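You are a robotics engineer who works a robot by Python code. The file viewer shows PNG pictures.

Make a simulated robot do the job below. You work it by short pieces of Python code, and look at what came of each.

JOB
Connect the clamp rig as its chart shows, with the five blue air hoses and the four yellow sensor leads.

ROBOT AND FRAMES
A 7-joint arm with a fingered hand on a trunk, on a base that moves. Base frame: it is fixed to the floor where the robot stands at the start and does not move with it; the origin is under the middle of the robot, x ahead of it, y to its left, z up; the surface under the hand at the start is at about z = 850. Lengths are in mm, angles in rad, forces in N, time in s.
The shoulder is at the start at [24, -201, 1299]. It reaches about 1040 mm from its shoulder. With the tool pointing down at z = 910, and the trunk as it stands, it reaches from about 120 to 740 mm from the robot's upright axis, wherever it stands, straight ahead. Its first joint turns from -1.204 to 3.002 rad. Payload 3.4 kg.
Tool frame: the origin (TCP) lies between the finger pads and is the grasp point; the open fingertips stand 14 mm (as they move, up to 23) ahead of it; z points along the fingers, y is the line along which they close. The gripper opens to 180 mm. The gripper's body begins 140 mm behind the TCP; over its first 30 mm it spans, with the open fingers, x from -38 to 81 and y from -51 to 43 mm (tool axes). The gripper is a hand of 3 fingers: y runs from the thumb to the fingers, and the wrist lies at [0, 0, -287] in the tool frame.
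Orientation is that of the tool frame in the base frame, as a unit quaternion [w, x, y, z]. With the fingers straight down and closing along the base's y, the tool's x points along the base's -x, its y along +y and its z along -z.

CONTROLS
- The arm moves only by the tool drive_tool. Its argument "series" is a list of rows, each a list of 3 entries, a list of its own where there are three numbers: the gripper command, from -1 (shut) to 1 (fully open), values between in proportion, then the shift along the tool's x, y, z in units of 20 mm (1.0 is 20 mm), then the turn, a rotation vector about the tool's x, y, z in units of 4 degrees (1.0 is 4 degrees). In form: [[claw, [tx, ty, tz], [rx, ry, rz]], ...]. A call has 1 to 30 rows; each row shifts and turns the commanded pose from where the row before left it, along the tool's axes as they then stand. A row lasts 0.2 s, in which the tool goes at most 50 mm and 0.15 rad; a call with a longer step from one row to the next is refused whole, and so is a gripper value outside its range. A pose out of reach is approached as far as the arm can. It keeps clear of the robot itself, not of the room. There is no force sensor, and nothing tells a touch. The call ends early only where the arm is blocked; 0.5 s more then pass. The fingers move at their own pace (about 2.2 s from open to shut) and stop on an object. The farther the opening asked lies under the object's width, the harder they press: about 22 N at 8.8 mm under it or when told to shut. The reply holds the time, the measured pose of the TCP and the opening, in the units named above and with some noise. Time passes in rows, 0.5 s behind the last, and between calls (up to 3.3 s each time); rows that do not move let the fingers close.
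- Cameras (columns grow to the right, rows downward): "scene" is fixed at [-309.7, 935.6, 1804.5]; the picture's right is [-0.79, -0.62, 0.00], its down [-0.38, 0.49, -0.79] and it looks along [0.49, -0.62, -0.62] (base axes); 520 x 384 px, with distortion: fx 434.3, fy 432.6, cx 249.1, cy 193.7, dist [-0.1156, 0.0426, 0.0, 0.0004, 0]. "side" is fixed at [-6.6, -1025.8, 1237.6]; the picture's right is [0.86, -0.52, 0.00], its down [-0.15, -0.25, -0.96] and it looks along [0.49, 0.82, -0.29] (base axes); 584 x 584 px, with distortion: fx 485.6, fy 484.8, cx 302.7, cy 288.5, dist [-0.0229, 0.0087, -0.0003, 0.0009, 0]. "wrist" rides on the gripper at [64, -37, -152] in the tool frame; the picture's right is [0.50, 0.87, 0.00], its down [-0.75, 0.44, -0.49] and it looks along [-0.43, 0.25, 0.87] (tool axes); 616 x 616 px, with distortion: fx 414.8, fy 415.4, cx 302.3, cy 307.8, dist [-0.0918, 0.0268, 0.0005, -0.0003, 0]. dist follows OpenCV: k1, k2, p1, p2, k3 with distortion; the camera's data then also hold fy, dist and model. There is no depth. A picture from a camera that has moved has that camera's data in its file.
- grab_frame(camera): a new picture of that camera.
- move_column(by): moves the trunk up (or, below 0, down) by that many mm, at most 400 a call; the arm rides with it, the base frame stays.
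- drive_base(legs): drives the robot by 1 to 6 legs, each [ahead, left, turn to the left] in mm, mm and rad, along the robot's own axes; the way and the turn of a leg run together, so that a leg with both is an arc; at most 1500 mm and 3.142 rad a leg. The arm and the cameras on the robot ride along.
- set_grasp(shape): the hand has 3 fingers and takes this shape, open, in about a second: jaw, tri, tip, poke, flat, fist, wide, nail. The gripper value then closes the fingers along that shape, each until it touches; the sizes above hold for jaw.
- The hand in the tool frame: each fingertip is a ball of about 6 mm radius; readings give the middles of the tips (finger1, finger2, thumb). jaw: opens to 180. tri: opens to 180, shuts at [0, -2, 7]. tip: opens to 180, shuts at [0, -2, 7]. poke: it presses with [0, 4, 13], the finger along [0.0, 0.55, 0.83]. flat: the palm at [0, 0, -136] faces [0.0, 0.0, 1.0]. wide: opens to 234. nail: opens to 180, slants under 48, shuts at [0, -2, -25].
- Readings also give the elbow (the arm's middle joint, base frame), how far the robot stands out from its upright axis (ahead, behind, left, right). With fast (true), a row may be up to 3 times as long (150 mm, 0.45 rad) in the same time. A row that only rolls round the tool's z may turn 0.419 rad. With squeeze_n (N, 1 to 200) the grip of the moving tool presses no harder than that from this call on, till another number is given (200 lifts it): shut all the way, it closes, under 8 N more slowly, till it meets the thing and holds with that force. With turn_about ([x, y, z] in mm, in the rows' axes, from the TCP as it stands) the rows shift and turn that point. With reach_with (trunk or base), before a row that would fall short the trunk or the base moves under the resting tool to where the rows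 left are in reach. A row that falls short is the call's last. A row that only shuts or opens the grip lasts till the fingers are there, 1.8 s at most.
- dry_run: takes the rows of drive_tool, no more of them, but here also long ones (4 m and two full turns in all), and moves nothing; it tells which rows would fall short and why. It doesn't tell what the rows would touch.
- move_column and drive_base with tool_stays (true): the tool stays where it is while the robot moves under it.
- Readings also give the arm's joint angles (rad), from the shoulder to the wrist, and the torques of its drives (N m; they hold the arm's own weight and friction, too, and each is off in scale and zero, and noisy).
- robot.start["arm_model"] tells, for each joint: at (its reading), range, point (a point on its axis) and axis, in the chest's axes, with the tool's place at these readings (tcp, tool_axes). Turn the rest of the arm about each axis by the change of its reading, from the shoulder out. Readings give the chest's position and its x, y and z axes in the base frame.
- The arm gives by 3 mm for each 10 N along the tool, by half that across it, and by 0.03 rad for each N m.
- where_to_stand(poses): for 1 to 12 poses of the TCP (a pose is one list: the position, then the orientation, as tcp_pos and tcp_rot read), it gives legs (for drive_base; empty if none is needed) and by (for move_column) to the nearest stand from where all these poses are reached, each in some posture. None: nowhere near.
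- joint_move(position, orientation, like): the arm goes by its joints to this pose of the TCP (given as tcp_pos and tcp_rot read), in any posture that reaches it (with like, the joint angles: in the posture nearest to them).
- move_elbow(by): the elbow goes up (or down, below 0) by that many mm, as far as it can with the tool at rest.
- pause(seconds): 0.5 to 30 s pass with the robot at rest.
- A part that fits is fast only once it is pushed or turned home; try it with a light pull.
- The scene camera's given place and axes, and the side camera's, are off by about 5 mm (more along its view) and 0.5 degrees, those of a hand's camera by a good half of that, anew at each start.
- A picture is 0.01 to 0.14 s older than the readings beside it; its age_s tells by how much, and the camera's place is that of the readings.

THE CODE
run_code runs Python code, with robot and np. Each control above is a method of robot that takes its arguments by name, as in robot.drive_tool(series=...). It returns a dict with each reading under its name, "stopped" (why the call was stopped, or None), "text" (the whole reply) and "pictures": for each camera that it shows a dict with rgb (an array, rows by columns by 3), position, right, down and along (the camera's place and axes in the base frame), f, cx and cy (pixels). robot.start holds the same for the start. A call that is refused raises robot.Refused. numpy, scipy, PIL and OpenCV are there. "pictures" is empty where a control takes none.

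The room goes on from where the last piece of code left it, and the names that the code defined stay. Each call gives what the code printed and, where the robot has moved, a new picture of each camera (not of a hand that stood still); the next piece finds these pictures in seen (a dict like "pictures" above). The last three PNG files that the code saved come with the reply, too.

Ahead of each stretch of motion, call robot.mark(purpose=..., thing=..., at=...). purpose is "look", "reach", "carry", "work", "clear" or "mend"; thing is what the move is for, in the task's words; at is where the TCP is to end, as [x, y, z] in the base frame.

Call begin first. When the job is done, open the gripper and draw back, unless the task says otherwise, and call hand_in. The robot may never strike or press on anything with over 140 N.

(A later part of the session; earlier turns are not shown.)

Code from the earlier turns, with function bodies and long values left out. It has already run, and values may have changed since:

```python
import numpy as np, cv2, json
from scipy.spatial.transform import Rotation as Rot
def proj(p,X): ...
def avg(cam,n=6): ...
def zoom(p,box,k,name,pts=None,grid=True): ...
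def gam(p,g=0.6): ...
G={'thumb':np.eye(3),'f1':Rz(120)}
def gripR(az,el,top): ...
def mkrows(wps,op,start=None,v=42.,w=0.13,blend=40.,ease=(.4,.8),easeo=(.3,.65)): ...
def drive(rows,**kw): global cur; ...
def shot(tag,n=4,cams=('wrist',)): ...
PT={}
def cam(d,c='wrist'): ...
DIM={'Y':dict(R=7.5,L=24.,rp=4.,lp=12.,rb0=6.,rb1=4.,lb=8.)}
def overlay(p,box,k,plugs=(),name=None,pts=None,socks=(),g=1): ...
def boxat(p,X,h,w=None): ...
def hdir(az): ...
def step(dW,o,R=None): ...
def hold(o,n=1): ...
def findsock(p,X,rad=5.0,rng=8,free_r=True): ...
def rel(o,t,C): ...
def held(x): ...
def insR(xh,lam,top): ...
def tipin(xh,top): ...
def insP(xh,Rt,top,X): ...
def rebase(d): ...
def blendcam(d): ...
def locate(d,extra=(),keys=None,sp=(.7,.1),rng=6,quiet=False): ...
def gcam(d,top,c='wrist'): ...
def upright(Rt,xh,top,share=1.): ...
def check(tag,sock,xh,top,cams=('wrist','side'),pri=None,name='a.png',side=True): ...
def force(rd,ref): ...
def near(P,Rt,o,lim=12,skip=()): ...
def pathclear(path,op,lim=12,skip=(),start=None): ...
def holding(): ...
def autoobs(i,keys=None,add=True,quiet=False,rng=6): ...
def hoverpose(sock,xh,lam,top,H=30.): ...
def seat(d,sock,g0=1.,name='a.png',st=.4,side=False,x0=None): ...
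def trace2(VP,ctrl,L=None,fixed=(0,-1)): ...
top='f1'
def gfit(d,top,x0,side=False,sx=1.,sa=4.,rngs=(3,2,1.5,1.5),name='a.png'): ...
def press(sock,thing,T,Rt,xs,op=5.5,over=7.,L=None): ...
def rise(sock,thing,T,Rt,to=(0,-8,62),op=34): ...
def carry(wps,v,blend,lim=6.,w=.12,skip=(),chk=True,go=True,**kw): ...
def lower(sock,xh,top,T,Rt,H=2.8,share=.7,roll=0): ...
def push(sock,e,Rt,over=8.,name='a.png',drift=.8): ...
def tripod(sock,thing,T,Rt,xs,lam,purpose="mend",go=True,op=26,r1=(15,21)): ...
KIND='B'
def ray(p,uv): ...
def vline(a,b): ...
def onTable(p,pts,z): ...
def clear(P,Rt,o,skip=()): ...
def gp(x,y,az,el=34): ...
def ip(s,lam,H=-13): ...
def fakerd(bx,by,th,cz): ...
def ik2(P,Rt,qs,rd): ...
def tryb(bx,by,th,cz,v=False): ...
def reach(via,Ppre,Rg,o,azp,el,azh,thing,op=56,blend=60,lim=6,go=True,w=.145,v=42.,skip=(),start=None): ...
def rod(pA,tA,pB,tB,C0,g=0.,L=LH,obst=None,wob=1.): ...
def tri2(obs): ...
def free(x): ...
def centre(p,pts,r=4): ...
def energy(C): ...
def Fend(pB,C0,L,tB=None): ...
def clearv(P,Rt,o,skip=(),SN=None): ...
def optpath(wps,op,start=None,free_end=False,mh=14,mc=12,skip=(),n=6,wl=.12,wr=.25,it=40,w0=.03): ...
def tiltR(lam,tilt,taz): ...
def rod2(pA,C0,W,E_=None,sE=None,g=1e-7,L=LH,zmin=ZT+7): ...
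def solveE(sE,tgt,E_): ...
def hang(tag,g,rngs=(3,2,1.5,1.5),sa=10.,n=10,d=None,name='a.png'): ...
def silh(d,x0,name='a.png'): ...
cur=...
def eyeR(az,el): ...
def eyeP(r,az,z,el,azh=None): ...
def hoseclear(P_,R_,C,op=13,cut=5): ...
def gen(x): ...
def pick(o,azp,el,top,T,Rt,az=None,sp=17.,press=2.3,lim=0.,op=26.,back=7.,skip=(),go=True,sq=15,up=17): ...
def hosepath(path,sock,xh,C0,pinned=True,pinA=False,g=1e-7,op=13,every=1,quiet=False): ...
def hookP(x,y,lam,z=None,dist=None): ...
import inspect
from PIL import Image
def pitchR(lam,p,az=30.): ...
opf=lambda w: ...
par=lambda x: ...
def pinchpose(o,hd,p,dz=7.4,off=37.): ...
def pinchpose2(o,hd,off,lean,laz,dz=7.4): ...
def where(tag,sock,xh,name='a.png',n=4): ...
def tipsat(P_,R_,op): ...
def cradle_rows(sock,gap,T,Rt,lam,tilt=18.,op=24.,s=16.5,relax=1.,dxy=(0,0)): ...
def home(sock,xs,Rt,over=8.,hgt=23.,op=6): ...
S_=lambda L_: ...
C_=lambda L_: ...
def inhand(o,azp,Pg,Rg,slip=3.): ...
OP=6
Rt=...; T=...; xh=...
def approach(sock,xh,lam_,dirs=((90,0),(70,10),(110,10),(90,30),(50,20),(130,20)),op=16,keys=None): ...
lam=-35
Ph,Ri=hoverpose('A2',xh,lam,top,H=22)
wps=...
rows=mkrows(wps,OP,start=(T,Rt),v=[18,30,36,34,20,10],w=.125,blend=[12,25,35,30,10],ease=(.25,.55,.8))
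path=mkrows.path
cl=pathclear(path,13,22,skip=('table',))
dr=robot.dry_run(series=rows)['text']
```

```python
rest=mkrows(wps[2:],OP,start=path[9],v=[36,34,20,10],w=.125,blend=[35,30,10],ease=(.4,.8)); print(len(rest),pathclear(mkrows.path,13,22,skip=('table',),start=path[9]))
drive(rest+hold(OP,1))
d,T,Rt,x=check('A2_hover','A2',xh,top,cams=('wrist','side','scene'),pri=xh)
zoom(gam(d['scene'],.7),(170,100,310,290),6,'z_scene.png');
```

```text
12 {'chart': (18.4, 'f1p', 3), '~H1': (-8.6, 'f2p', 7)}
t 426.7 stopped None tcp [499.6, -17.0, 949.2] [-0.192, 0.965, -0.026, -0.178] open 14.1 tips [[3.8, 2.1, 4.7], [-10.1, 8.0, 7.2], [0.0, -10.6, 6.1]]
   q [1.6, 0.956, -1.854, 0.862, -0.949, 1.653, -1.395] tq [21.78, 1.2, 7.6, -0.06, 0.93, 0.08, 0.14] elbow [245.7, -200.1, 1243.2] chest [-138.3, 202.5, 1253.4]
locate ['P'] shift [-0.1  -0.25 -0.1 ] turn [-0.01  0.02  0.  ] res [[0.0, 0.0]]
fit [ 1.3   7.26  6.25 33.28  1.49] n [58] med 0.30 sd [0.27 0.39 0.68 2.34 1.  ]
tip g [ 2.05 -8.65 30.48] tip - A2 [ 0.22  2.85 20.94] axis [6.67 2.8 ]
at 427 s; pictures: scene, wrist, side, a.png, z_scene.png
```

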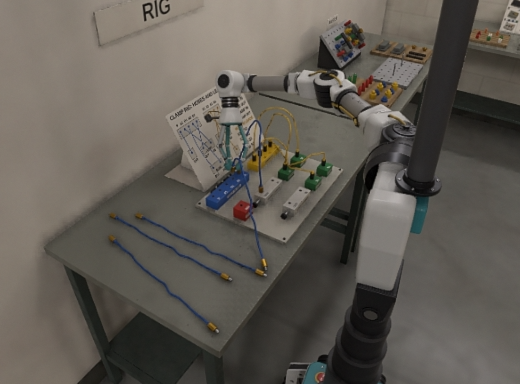

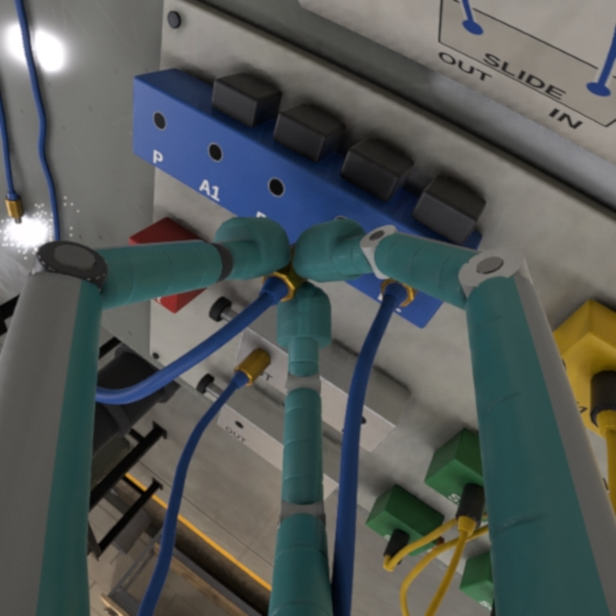

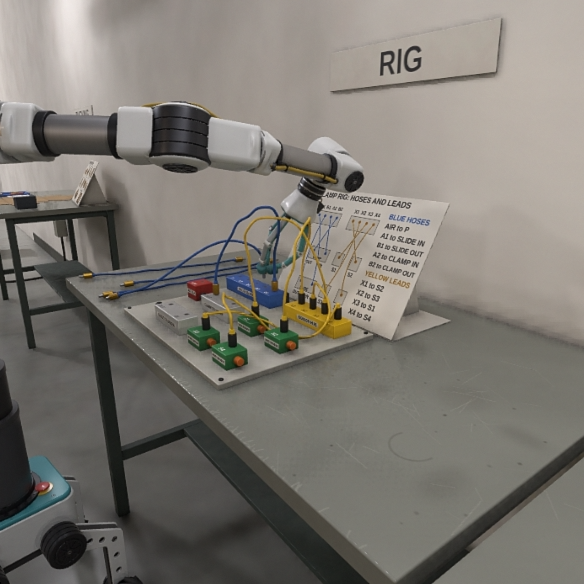

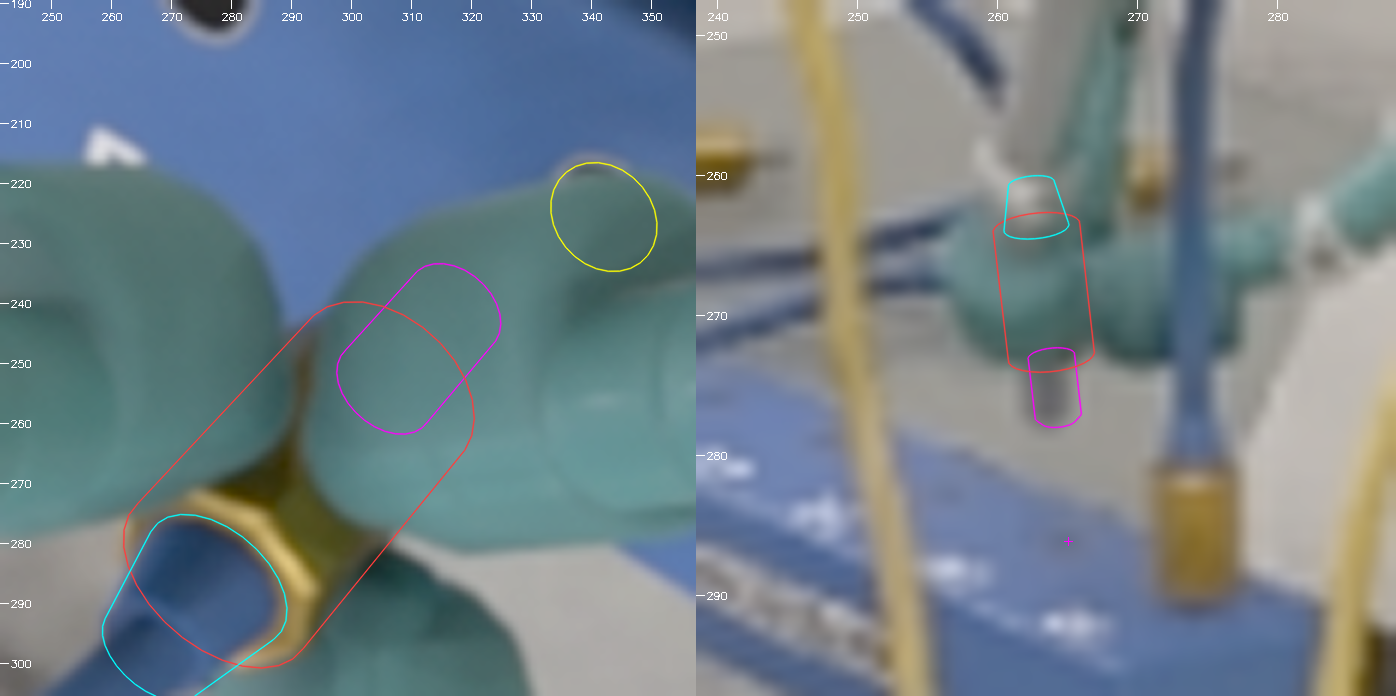

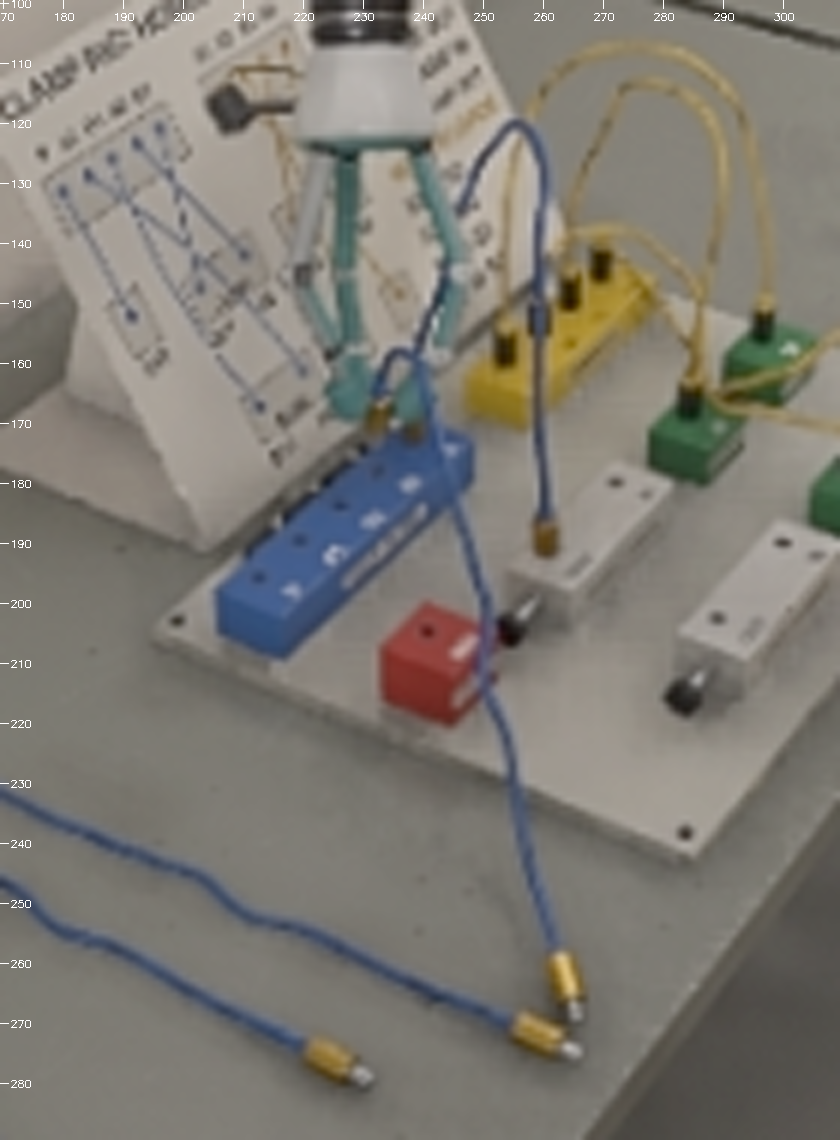

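```python
d['side']=avg('side',16)[0]; d['scene']=avg('scene',16)[0]; d['wrist']=dict(d['wrist']); d['wrist']['rgb']=avg('wrist',8)[0]['rgb']
T,Rt,pw=locate(d,rng=8)
def show3(d,x,name,sock):
    T,Rt=d['Tl'],d['Rl']; o_,t_=held(x); ow=T+Rt@G[top]@o_; tw=Rt@G[top]@t_; ps,pc=cam(d,'side'),cam(d,'scene'); D=DIM[KIND]
    Image.fromarray(np.hstack([overlay(gcam(d,top),(245,215,335,315),7,[(o_,t_,D)],g=.55)[:680],overlay(ps,boxat(ps,ow-[0,0,6],17),20,[(ow,tw,D)],g=.6,pts=proj(ps,PT[sock])),overlay(pc,boxat(pc,ow-[0,0,6],14),25,[(ow,tw,D)],g=.6,pts=proj(pc,PT[sock]))[:680]])).save(name)
    print('tip -',sock,ow+12*tw-PT[sock],'axis',np.degrees(tw[:2]))
for x0 in ([.5,8,6.5,30,0],[1.2,7.5,6.3,33,2],[1.2,7.8,6.3,28,4]):
    x2=gfit(d,top,x0,side=True,sx=1.5,sa=8,rngs=(3,2,1.5,1.2),name='b.png')
show3(d,x2,'a.png','A2')
```

```text
locate ['P'] shift [-0.1  -0.25 -0.1 ] turn [-0.01  0.02  0.  ] res [[0.0, 0.0]]
fit [ 1.62  7.71  7.06 32.41  1.71] n [61, 1] med 0.18 sd [0.34 0.39 0.88 1.89 0.77]
   s -12.6 side -0.2 up 11.6 dist 11.6
   s -15.0 side -10.6 up 0.6 dist 10.6
   s -16.8 side 10.2 up 4.4 dist 11.1
tip [ 2.49 -7.83 31.53]
fit [ 1.58  7.67  6.9  32.41  1.73] n [61, 1] med 0.16 sd [0.35 0.42 0.88 2.03 0.82]
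   s -12.5 side -0.2 up 11.5 dist 11.5
   s -14.9 side -10.6 up 0.5 dist 10.6
   s -16.7 side 10.2 up 4.3 dist 11.0
tip [ 2.46 -7.86 31.37]
fit [ 1.62  7.71  6.99 32.3   1.84] n [60, 1] med 0.19 sd [0.34 0.39 0.88 1.95 0.79]
   s -12.6 side -0.2 up 11.6 dist 11.6
   s -14.9 side -10.6 up 0.6 dist 10.6
   s -16.8 side 10.2 up 4.4 dist 11.1
tip [ 2.54 -7.78 31.5 ]
tip - A2 [-1.05  3.22 20.42] axis [5.67 3.09]
at 427 s; pictures: b.png
```

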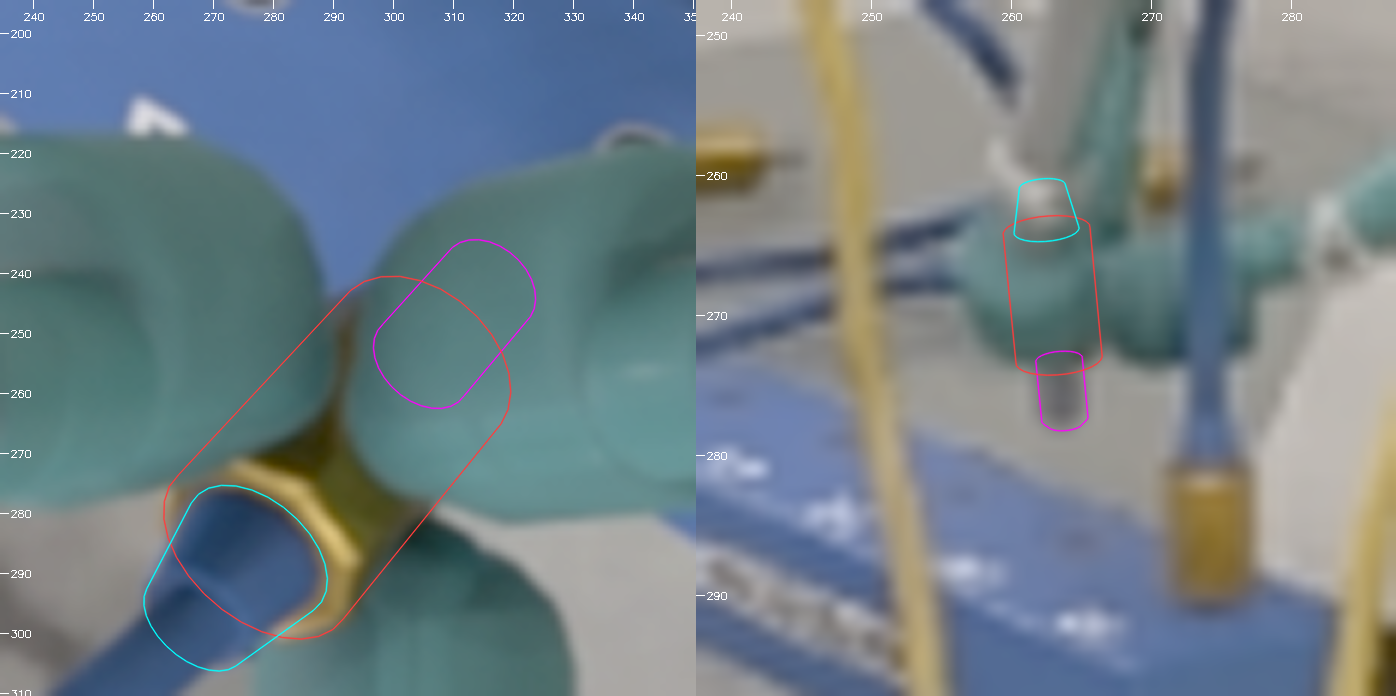

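```python
p_=blendcam(d)
for k in ('P','A1','B1'): print(k,findsock(p_,PT[k],4.9,6),proj(p_,PT[k]))
def show3(d,x,name,sock):
    T,Rt=d['Tl'],d['Rl']; o_,t_=held(x); ow=T+Rt@G[top]@o_; tw=Rt@G[top]@t_; ps,pc=cam(d,'side'),cam(d,'scene'); D=DIM[KIND]
    Image.fromarray(np.hstack([overlay(gcam(d,top),(250,215,335,315),7,[(o_,t_,D)],g=.55)[:600],overlay(ps,boxat(ps,ow-[0,0,6],15),20,[(ow,tw,D)],g=.6,pts=proj(ps,PT[sock]))[:600],overlay(pc,boxat(pc,ow-[0,0,6],12),25,[(ow,tw,D)],g=.6,pts=proj(pc,PT[sock]))[:600]])).save(name)
    print('tip -',sock,ow+12*tw-PT[sock],'axis',np.degrees(tw[:2]))
show3(d,x2,'a.png','A2')
```

```text
P (array([159.22, 120.35]), 47.82352386265532, 1.0, np.float64(4.019960408869964), 0.09639089227731726) [[159.73 120.77]]
A1 (array([214.94, 151.88]), 61.31374516014605, 1.0, np.float64(3.927570014846458), 0.07803765221987843) [[215.45 152.18]]
B1 (array([275.92, 186.8 ]), 64.88200577236734, 1.0, np.float64(3.952452453794617), 0.08912506015798675) [[276.42 187.01]]
tip - A2 [-1.05  3.22 20.42] axis [5.67 3.09]
at 427 s; pictures: a.png
```

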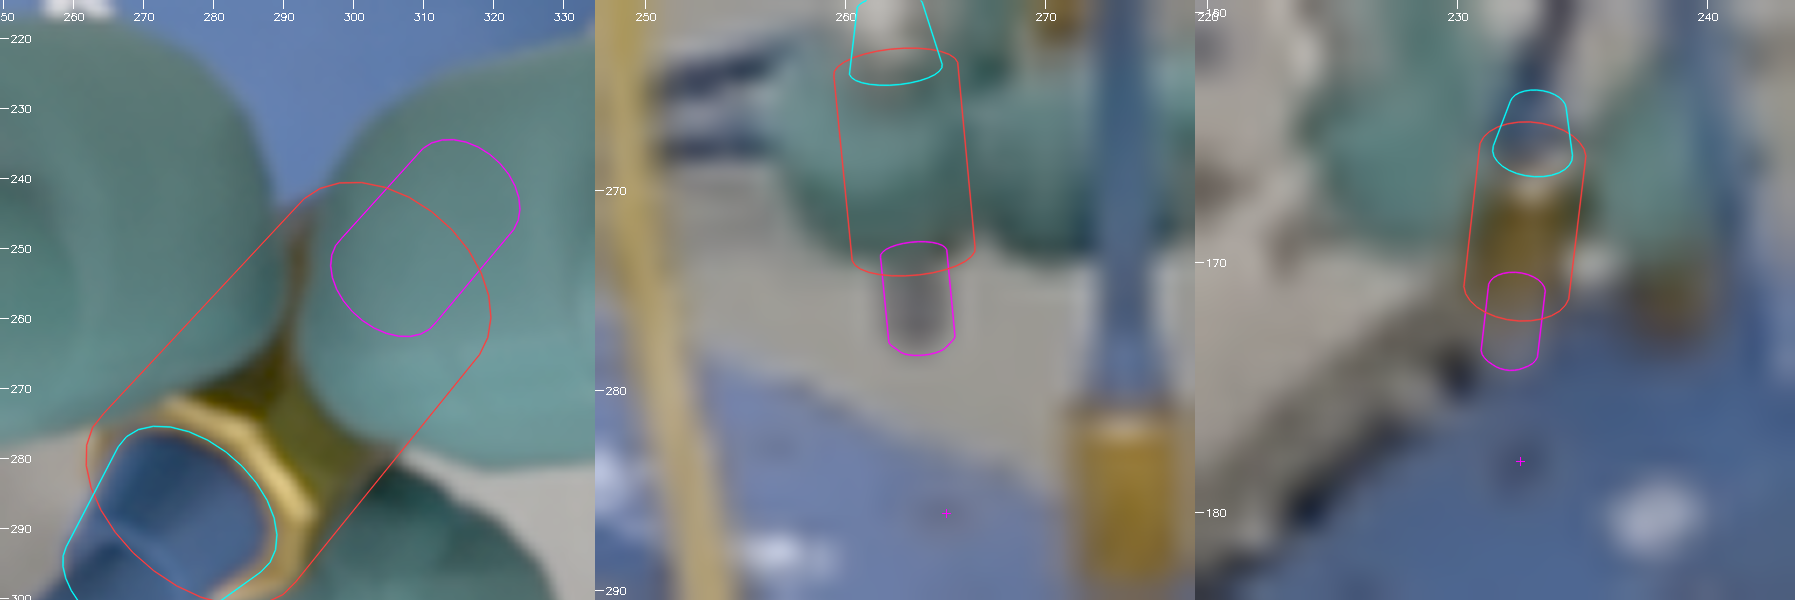

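```python
src=inspect.getsource(autoobs).replace('4.0<f[3]','3.7<f[3]'); exec(src)
T,Rt,pw=locate(d); xh=x2
for sh in (.6,.8,1.):
  for roll in (0,-5,-10):
    R2=Rot.from_euler('z',roll,degrees=True).as_matrix()@upright(Rt,xh,top,sh); P2=insP(xh,R2,top,PT['A2']-[0,0,6]); print(sh,roll,near(P2,R2,14,20,skip=('man',)),near(P2-[0,0,8],R2,14,20,skip=('man','~H1','plugB2')))
```

```text
locate ['SOUT', 'P', 'A1', 'B1'] shift [ 0.22 -0.35  0.15] turn [-0.1   0.02 -0.  ] res [[-0.0, 0.1], [0.1, 0.1], [0.0, -0.0], [-0.0, -0.1]]
0.6 0 {'~H1': (7.2, 'f2m'), 'plugB2': (13.0, 'f2d'), 'chart': (15.5, 'cam')} {'chart': (11.5, 'cam')}
0.6 -5 {'~H1': (10.3, 'f2m'), 'plugB2': (14.5, 'f1d'), 'chart': (18.9, 'cam')} {'chart': (14.9, 'cam')}
0.6 -10 {'plugB2': (11.9, 'f1d'), '~H1': (13.4, 'f2m')} {'chart': (19.2, 'cam')}
0.8 0 {'~H1': (5.7, 'f2m'), 'chart': (11.4, 'cam'), 'plugB2': (13.1, 'f2d')} {'chart': (7.4, 'cam')}
0.8 -5 {'~H1': (8.8, 'f2m'), 'chart': (14.8, 'cam'), 'plugB2': (14.8, 'f2d')} {'chart': (10.8, 'cam')}
0.8 -10 {'~H1': (11.9, 'f2m'), 'plugB2': (12.3, 'f1d'), 'chart': (19.0, 'cam')} {'chart': (15.0, 'cam')}
1.0 0 {'~H1': (4.1, 'f2m'), 'chart': (7.4, 'cam'), 'plugB2': (13.1, 'f2d')} {'chart': (3.4, 'cam')}
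1.0 -5 {'~H1': (7.1, 'f2m'), 'chart': (10.6, 'cam'), 'plugB2': (14.7, 'f2d')} {'chart': (6.6, 'cam')}
1.0 -10 {'~H1': (10.2, 'f2m'), 'plugB2': (12.7, 'f1d'), 'chart': (14.8, 'cam')} {'chart': (10.8, 'cam')}
at 427 s; pictures: none, as the robot has not moved
```

```python
lam=-41
lower('A2',xh,top,T,Rt,share=.8,H=2.6,roll=-6)
def where(tag,sock,xh,name='a.png',n=4,sa=4):
    d=rebase(shot(tag,n,('wrist',))); d['side']=avg('side',10)[0]; d['scene']=avg('scene',10)[0]; T,Rt,pc=locate(d)
    x=gfit(d,top,xh,side=True,sx=.8,sa=sa,rngs=(3,2,1.5,1.2),name='_tmp.png'); e=T+Rt@tipin(x,top)-PT[sock]; e0=T+Rt@tipin(xh,top)-PT[sock]
    show3(d,x,name,sock); print('by the old fit',e0); return d,T,Rt,x,e
d,T,Rt,x,e=where('A2_low','A2',xh)
```

```text
at depth {'man': (-2.1, 'f1d'), '~H1': (8.7, 'f2m'), 'chart': (11.5, 'cam'), 'plugB2': (12.8, 'f2d')}
t 428.8 stopped None tcp [502.1, -19.5, 930.6] [-0.181, 0.958, -0.088, -0.204] open 14.0 tips [[3.4, 1.9, 4.1], [-11.5, 9.0, 6.9], [0.0, -10.6, 6.1]]
   q [1.56, 0.916, -1.864, 0.777, -0.923, 1.669, -1.318] tq [22.45, 1.86, 7.64, -0.35, 0.91, 0.15, 0.13] elbow [255.0, -191.1, 1231.7] chest [-138.1, 202.5, 1253.4]
locate ['CIN', 'SOUT', 'P', 'A1', 'B1'] shift [-0.13  0.1  -0.39] turn [-0.07 -0.02  0.03] res [[-0.1, -0.1], [-0.0, 0.2], [0.0, 0.1], [0.0, 0.0], [0.0, -0.2]]
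fit [ 1.76  8.    7.47 31.26  1.65] n [56, 3] med 0.22 sd [0.35 0.46 0.82 2.56 1.27]
   s -13.8 side -1.1 up 12.0 dist 12.1
   s -15.8 side -12.0 up -0.5 dist 12.0
   s -17.1 side 9.9 up 5.6 dist 11.3
tip [ 2.59 -7.05 32.25]
tip - A2 [-0.49  0.4   2.27] axis [0.81 1.31]
by the old fit [ 0.3  -0.25  2.53]
at 429 s; pictures: scene, wrist, side, _tmp.png, a.png
```

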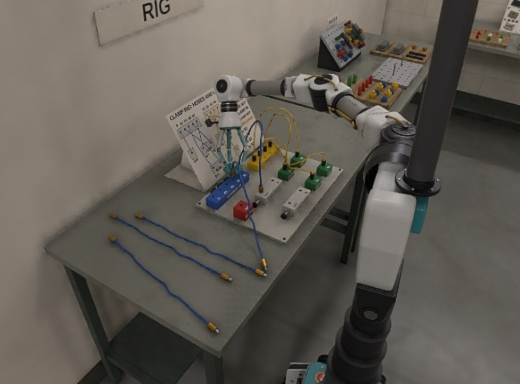

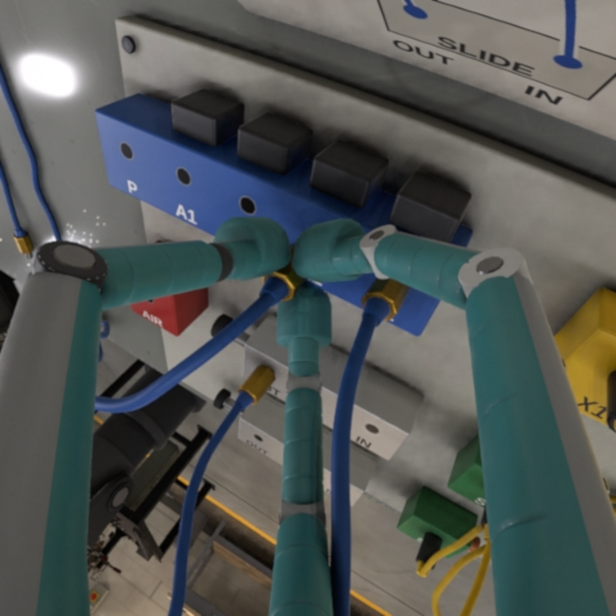

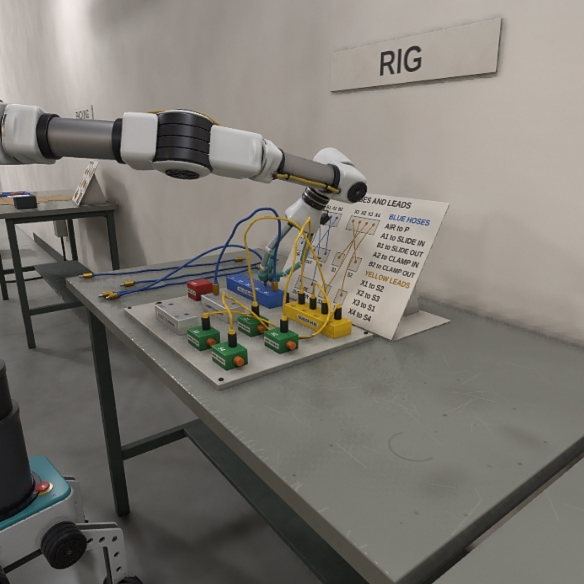

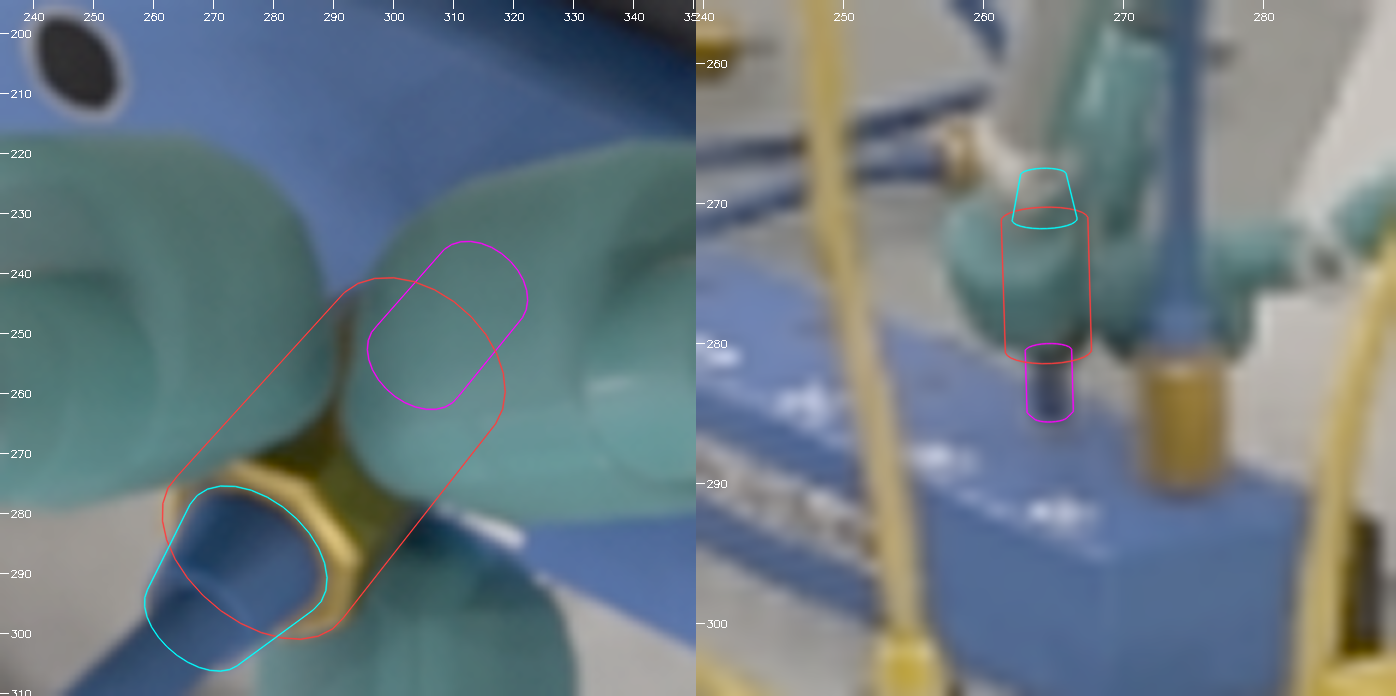

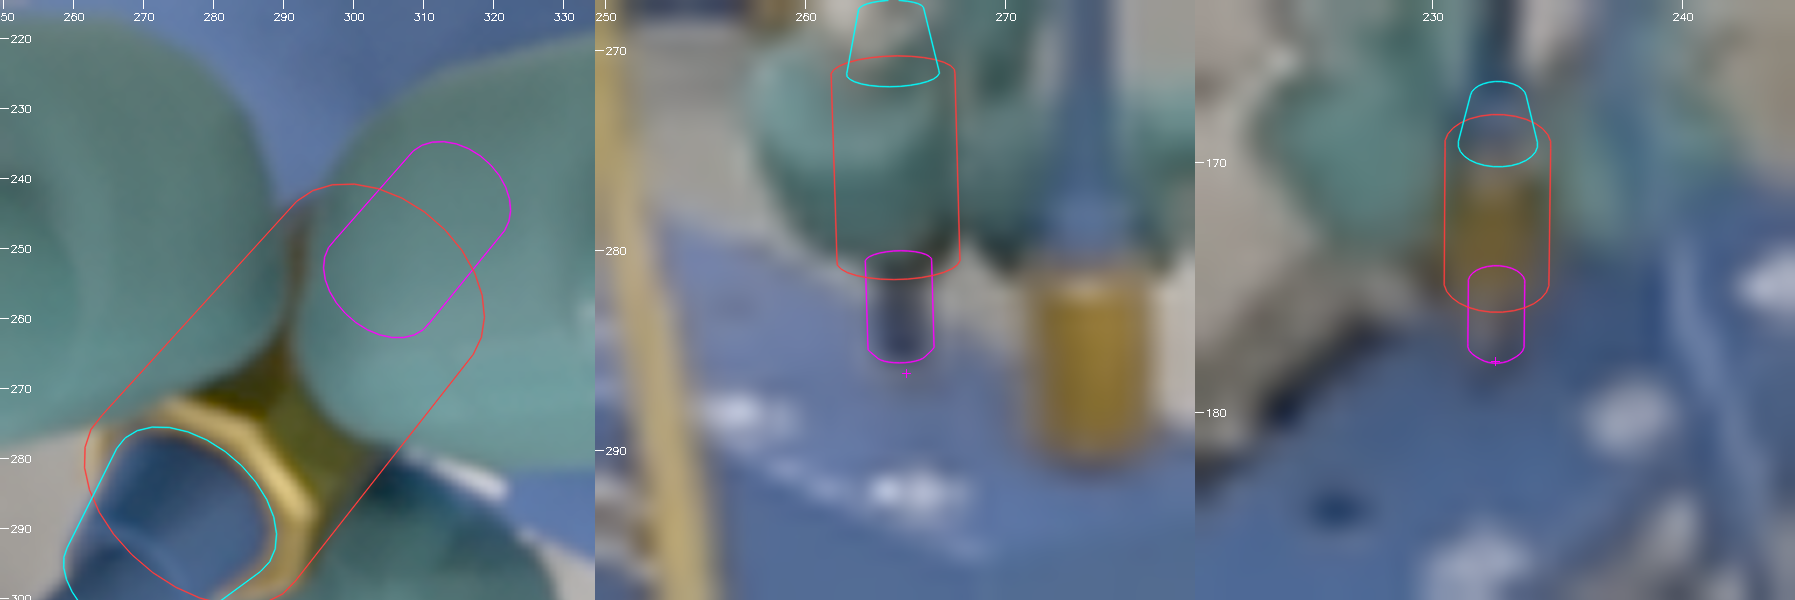

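```python
xh=(x+xh)/2; e=T+Rt@tipin(xh,top)-PT['A2']; print(e); ref=dict(cur)
robot.mark(purpose="work",thing="push the second hose's plug into A2",at=(T-e-[0,0,12]).tolist())
drive([step([-e[0]+.1,-e[1]-.1,-1.4],OP,Rt),step([0,0,-1.5],OP,Rt),step([0,0,-1.5],OP,Rt),step([0,0,-1.2],OP,Rt)])
def where(tag,sock,xh,name='a.png',n=4,sa=4):
    d=rebase(shot(tag,n,('wrist',))); d['side']=avg('side',10)[0]; d['scene']=avg('scene',10)[0]; T,Rt,pc=locate(d)
    x=gfit(d,top,xh,side=True,sx=.8,sa=sa,rngs=(3,2,1.5,1.2),name=name); e=T+Rt@tipin(x,top)-PT[sock]; e0=T+Rt@tipin(xh,top)-PT[sock]
    show3(d,x,name,sock); print('by the old fit',e0); return d,T,Rt,x,e
d,T,Rt,x,e=where('A2_l2','A2',xh); print(force(cur,ref))
```

```text
[-0.09  0.07  2.4 ]
t 429.8 stopped None tcp [502.4, -19.4, 925.6] [-0.182, 0.958, -0.088, -0.204] open 14.1 tips [[3.4, 1.9, 4.1], [-10.3, 8.5, 6.2], [0.0, -10.6, 6.1]]
   q [1.552, 0.915, -1.864, 0.771, -0.923, 1.663, -1.323] tq [20.95, 0.75, 7.03, -0.18, 1.01, 0.29, 0.01] elbow [250.9, -189.6, 1228.3] chest [-138.1, 202.4, 1253.4]
locate ['CIN', 'SOUT', 'P', 'A1'] shift [-0.16 -1.02 -0.42] turn [-0.1   0.04  0.06] res [[-0.1, -0.0], [-0.0, 0.2], [0.0, 0.0], [0.1, -0.1]]
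fit [ 1.82  8.04  7.85 33.94  1.03] n [61, 3] med 0.23 sd [0.32 0.36 0.83 1.8  0.81]
   s -13.5 side -0.6 up 12.1 dist 12.1
   s -16.3 side -11.2 up 1.5 dist 11.3
   s -17.1 side 10.1 up 5.4 dist 11.5
tip [ 2.34 -8.15 31.9 ]
tip - A2 [ 0.8  -0.42 -2.76] axis [3.24 0.  ]
by the old fit [ 0.18 -0.2  -2.37]
[ 1.11 -1.3   1.44]
at 431 s; pictures: scene, wrist, side, a.png
```

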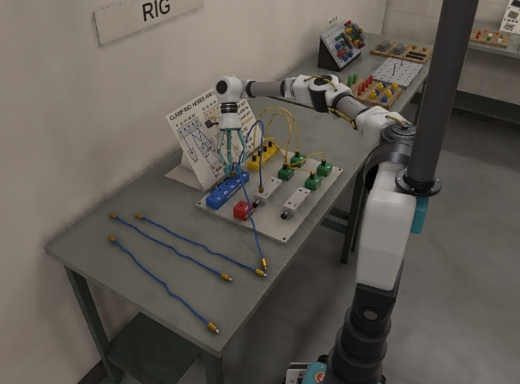

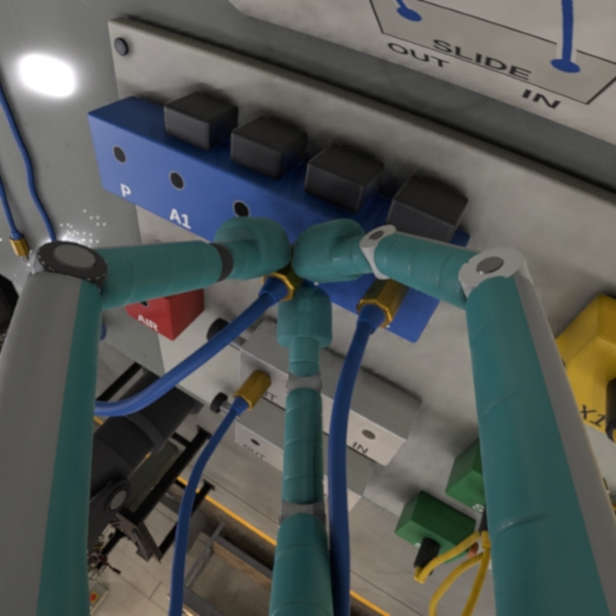

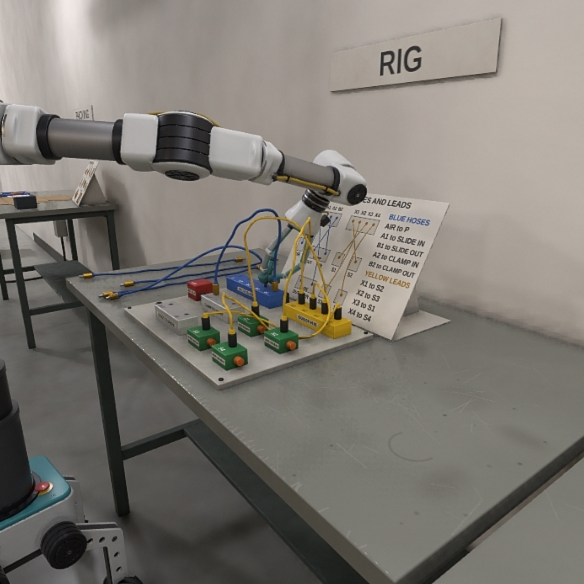

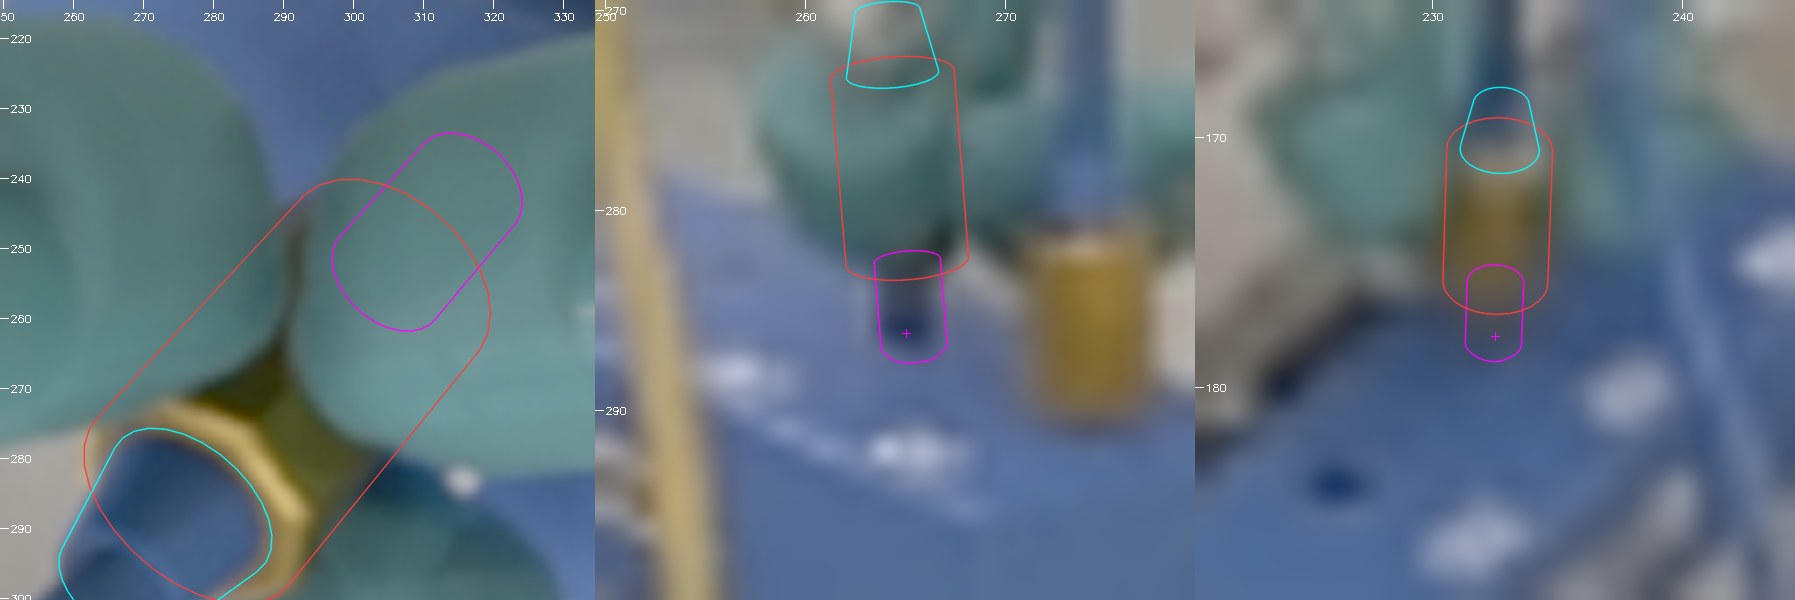

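```python
drive([step([0,0,-1.4],OP,Rt),step([0,0,-1.3],OP,Rt),step([0,0,0],OP,Rt),step([0,0,0],32,Rt),step([0,0,0],32,Rt)])
def stand(tag,sock,xs=None,name='a.png',g=7.):
    d=rebase(shot(tag,4,('wrist','side'))); T,Rt,pc=locate(d); xs=seat(d,sock,g,name,st=4,side=True,x0=xs if xs is not None else [g,0,0,0,0])
    t_=np.array([np.radians(xs[1]),np.radians(xs[2]),-1.]); t_/=np.linalg.norm(t_); o_=PT[sock]+[xs[3],xs[4],0]-t_*xs[0]; rel(o_,t_,T+np.array(cur['fingertips'])@Rt.T); print('hand centre',T+Rt@[0,0,6]-PT[sock]); return d,T,Rt,xs
d,T,Rt,xs=stand('A2_st','A2')
```

```text
t 432.7 stopped None tcp [501.6, -20.3, 922.5] [-0.182, 0.958, -0.089, -0.204] open 33.7 tips [[18.8, 11.1, 7.4], [-20.4, 11.5, 6.8], [-0.1, -22.0, 7.4]]
   q [1.543, 0.911, -1.862, 0.766, -0.922, 1.66, -1.328] tq [21.96, 1.83, 7.31, -0.55, 0.88, 0.2, 0.09] elbow [256.3, -185.4, 1228.0] chest [-138.1, 202.6, 1253.4]
locate ['CIN', 'SOUT', 'P', 'A1', 'A2'] shift [ 0.16  0.11 -0.31] turn [-0.01 -0.01  0.03] res [[-0.1, -0.2], [0.1, 0.2], [0.0, 0.0], [-0.0, -0.2], [0.0, 0.1]]
fit [ 3.99 -4.83 -6.58 -0.09 -0.76] n [43, 4] med 0.00 sd [1.07 2.45 1.61 0.74 0.46]
   s -3.4 side -2.4 up 24.8 dist 24.9
   s -17.7 side -21.5 up -6.3 dist 22.4
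   s -24.4 side 16.7 up -0.6 dist 16.7
hand centre [ 6.12 -4.19 20.14]
at 433 s; pictures: scene, wrist, side, a.png
```

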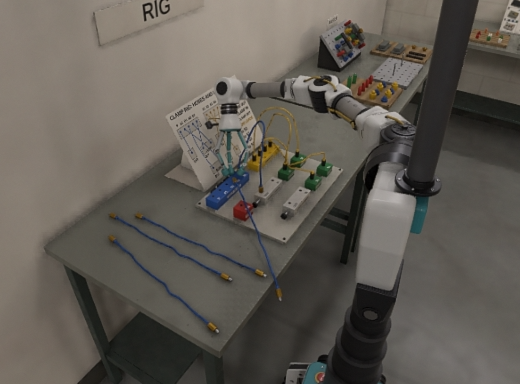

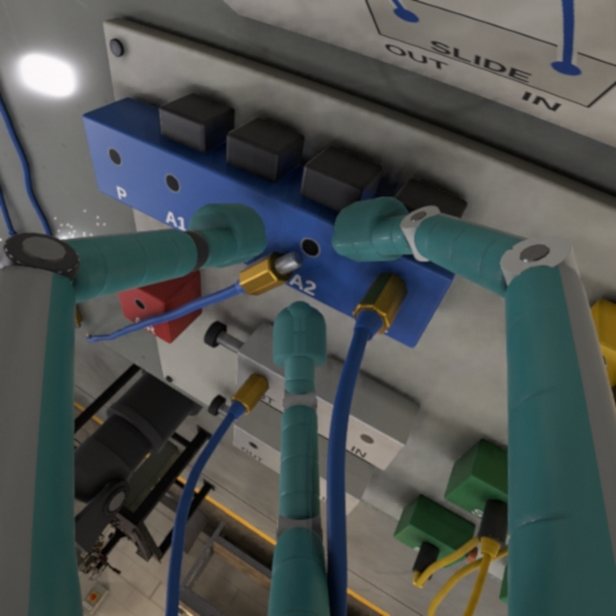

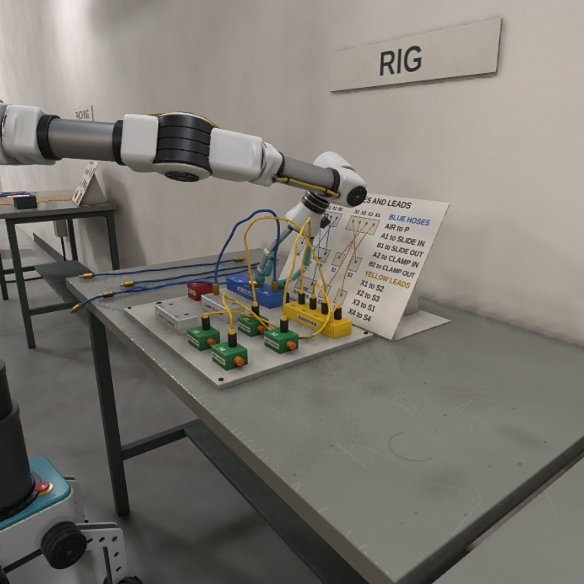

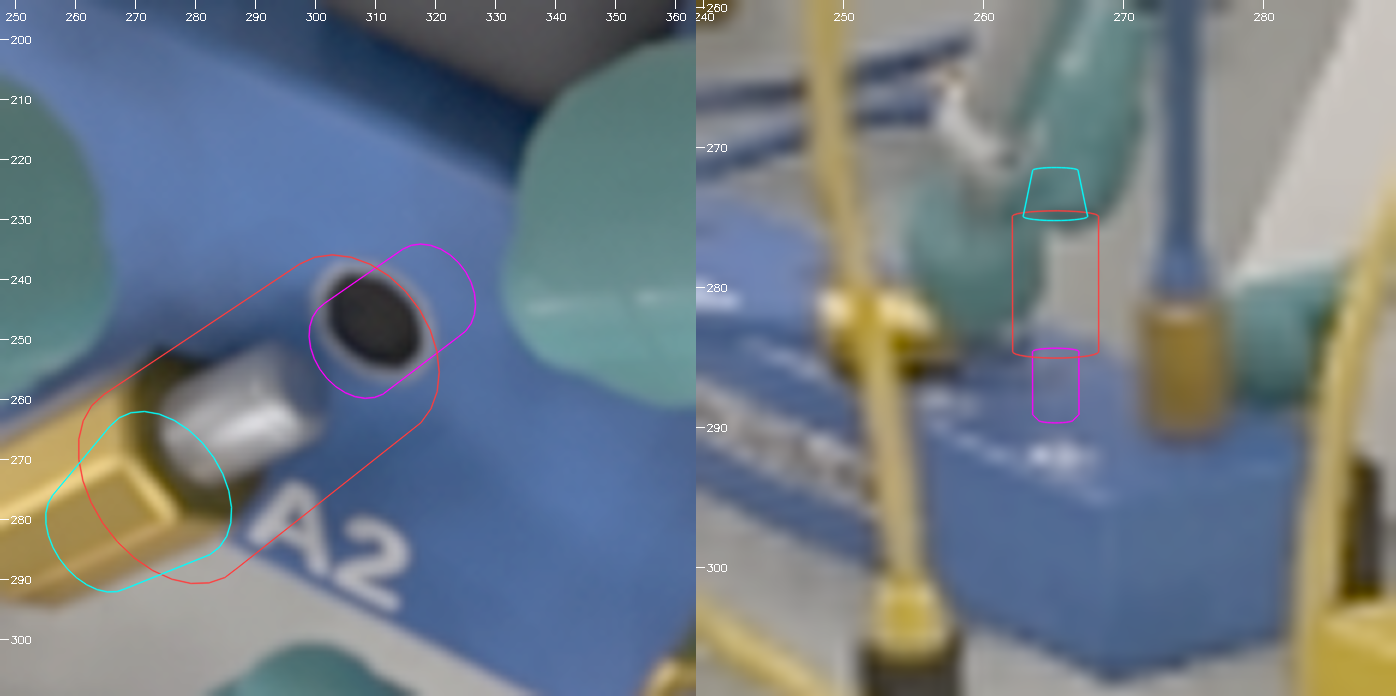

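```python
d=rebase(shot('H2_out',8,('wrist','side','scene'))); T,Rt,pw=locate(d); ps,pc=cam(d,'side'),cam(d,'scene')
zoom(gam(ps,.7),(55,250,285,335),8,'z_side.png'); zoom(gam(pc,.7),(200,150,310,315),7,'z_scene.png'); zoom(gam(pw,.7),(60,220,340,370),6,'a.png');
```

```text
locate ['CIN', 'SOUT', 'P', 'A1', 'A2'] shift [ 0.17  0.1  -0.3 ] turn [-0.01 -0.01  0.03] res [[-0.1, -0.2], [0.1, 0.2], [0.0, 0.0], [-0.0, -0.2], [0.0, 0.1]]
at 433 s; pictures: z_side.png, z_scene.png, a.png
```

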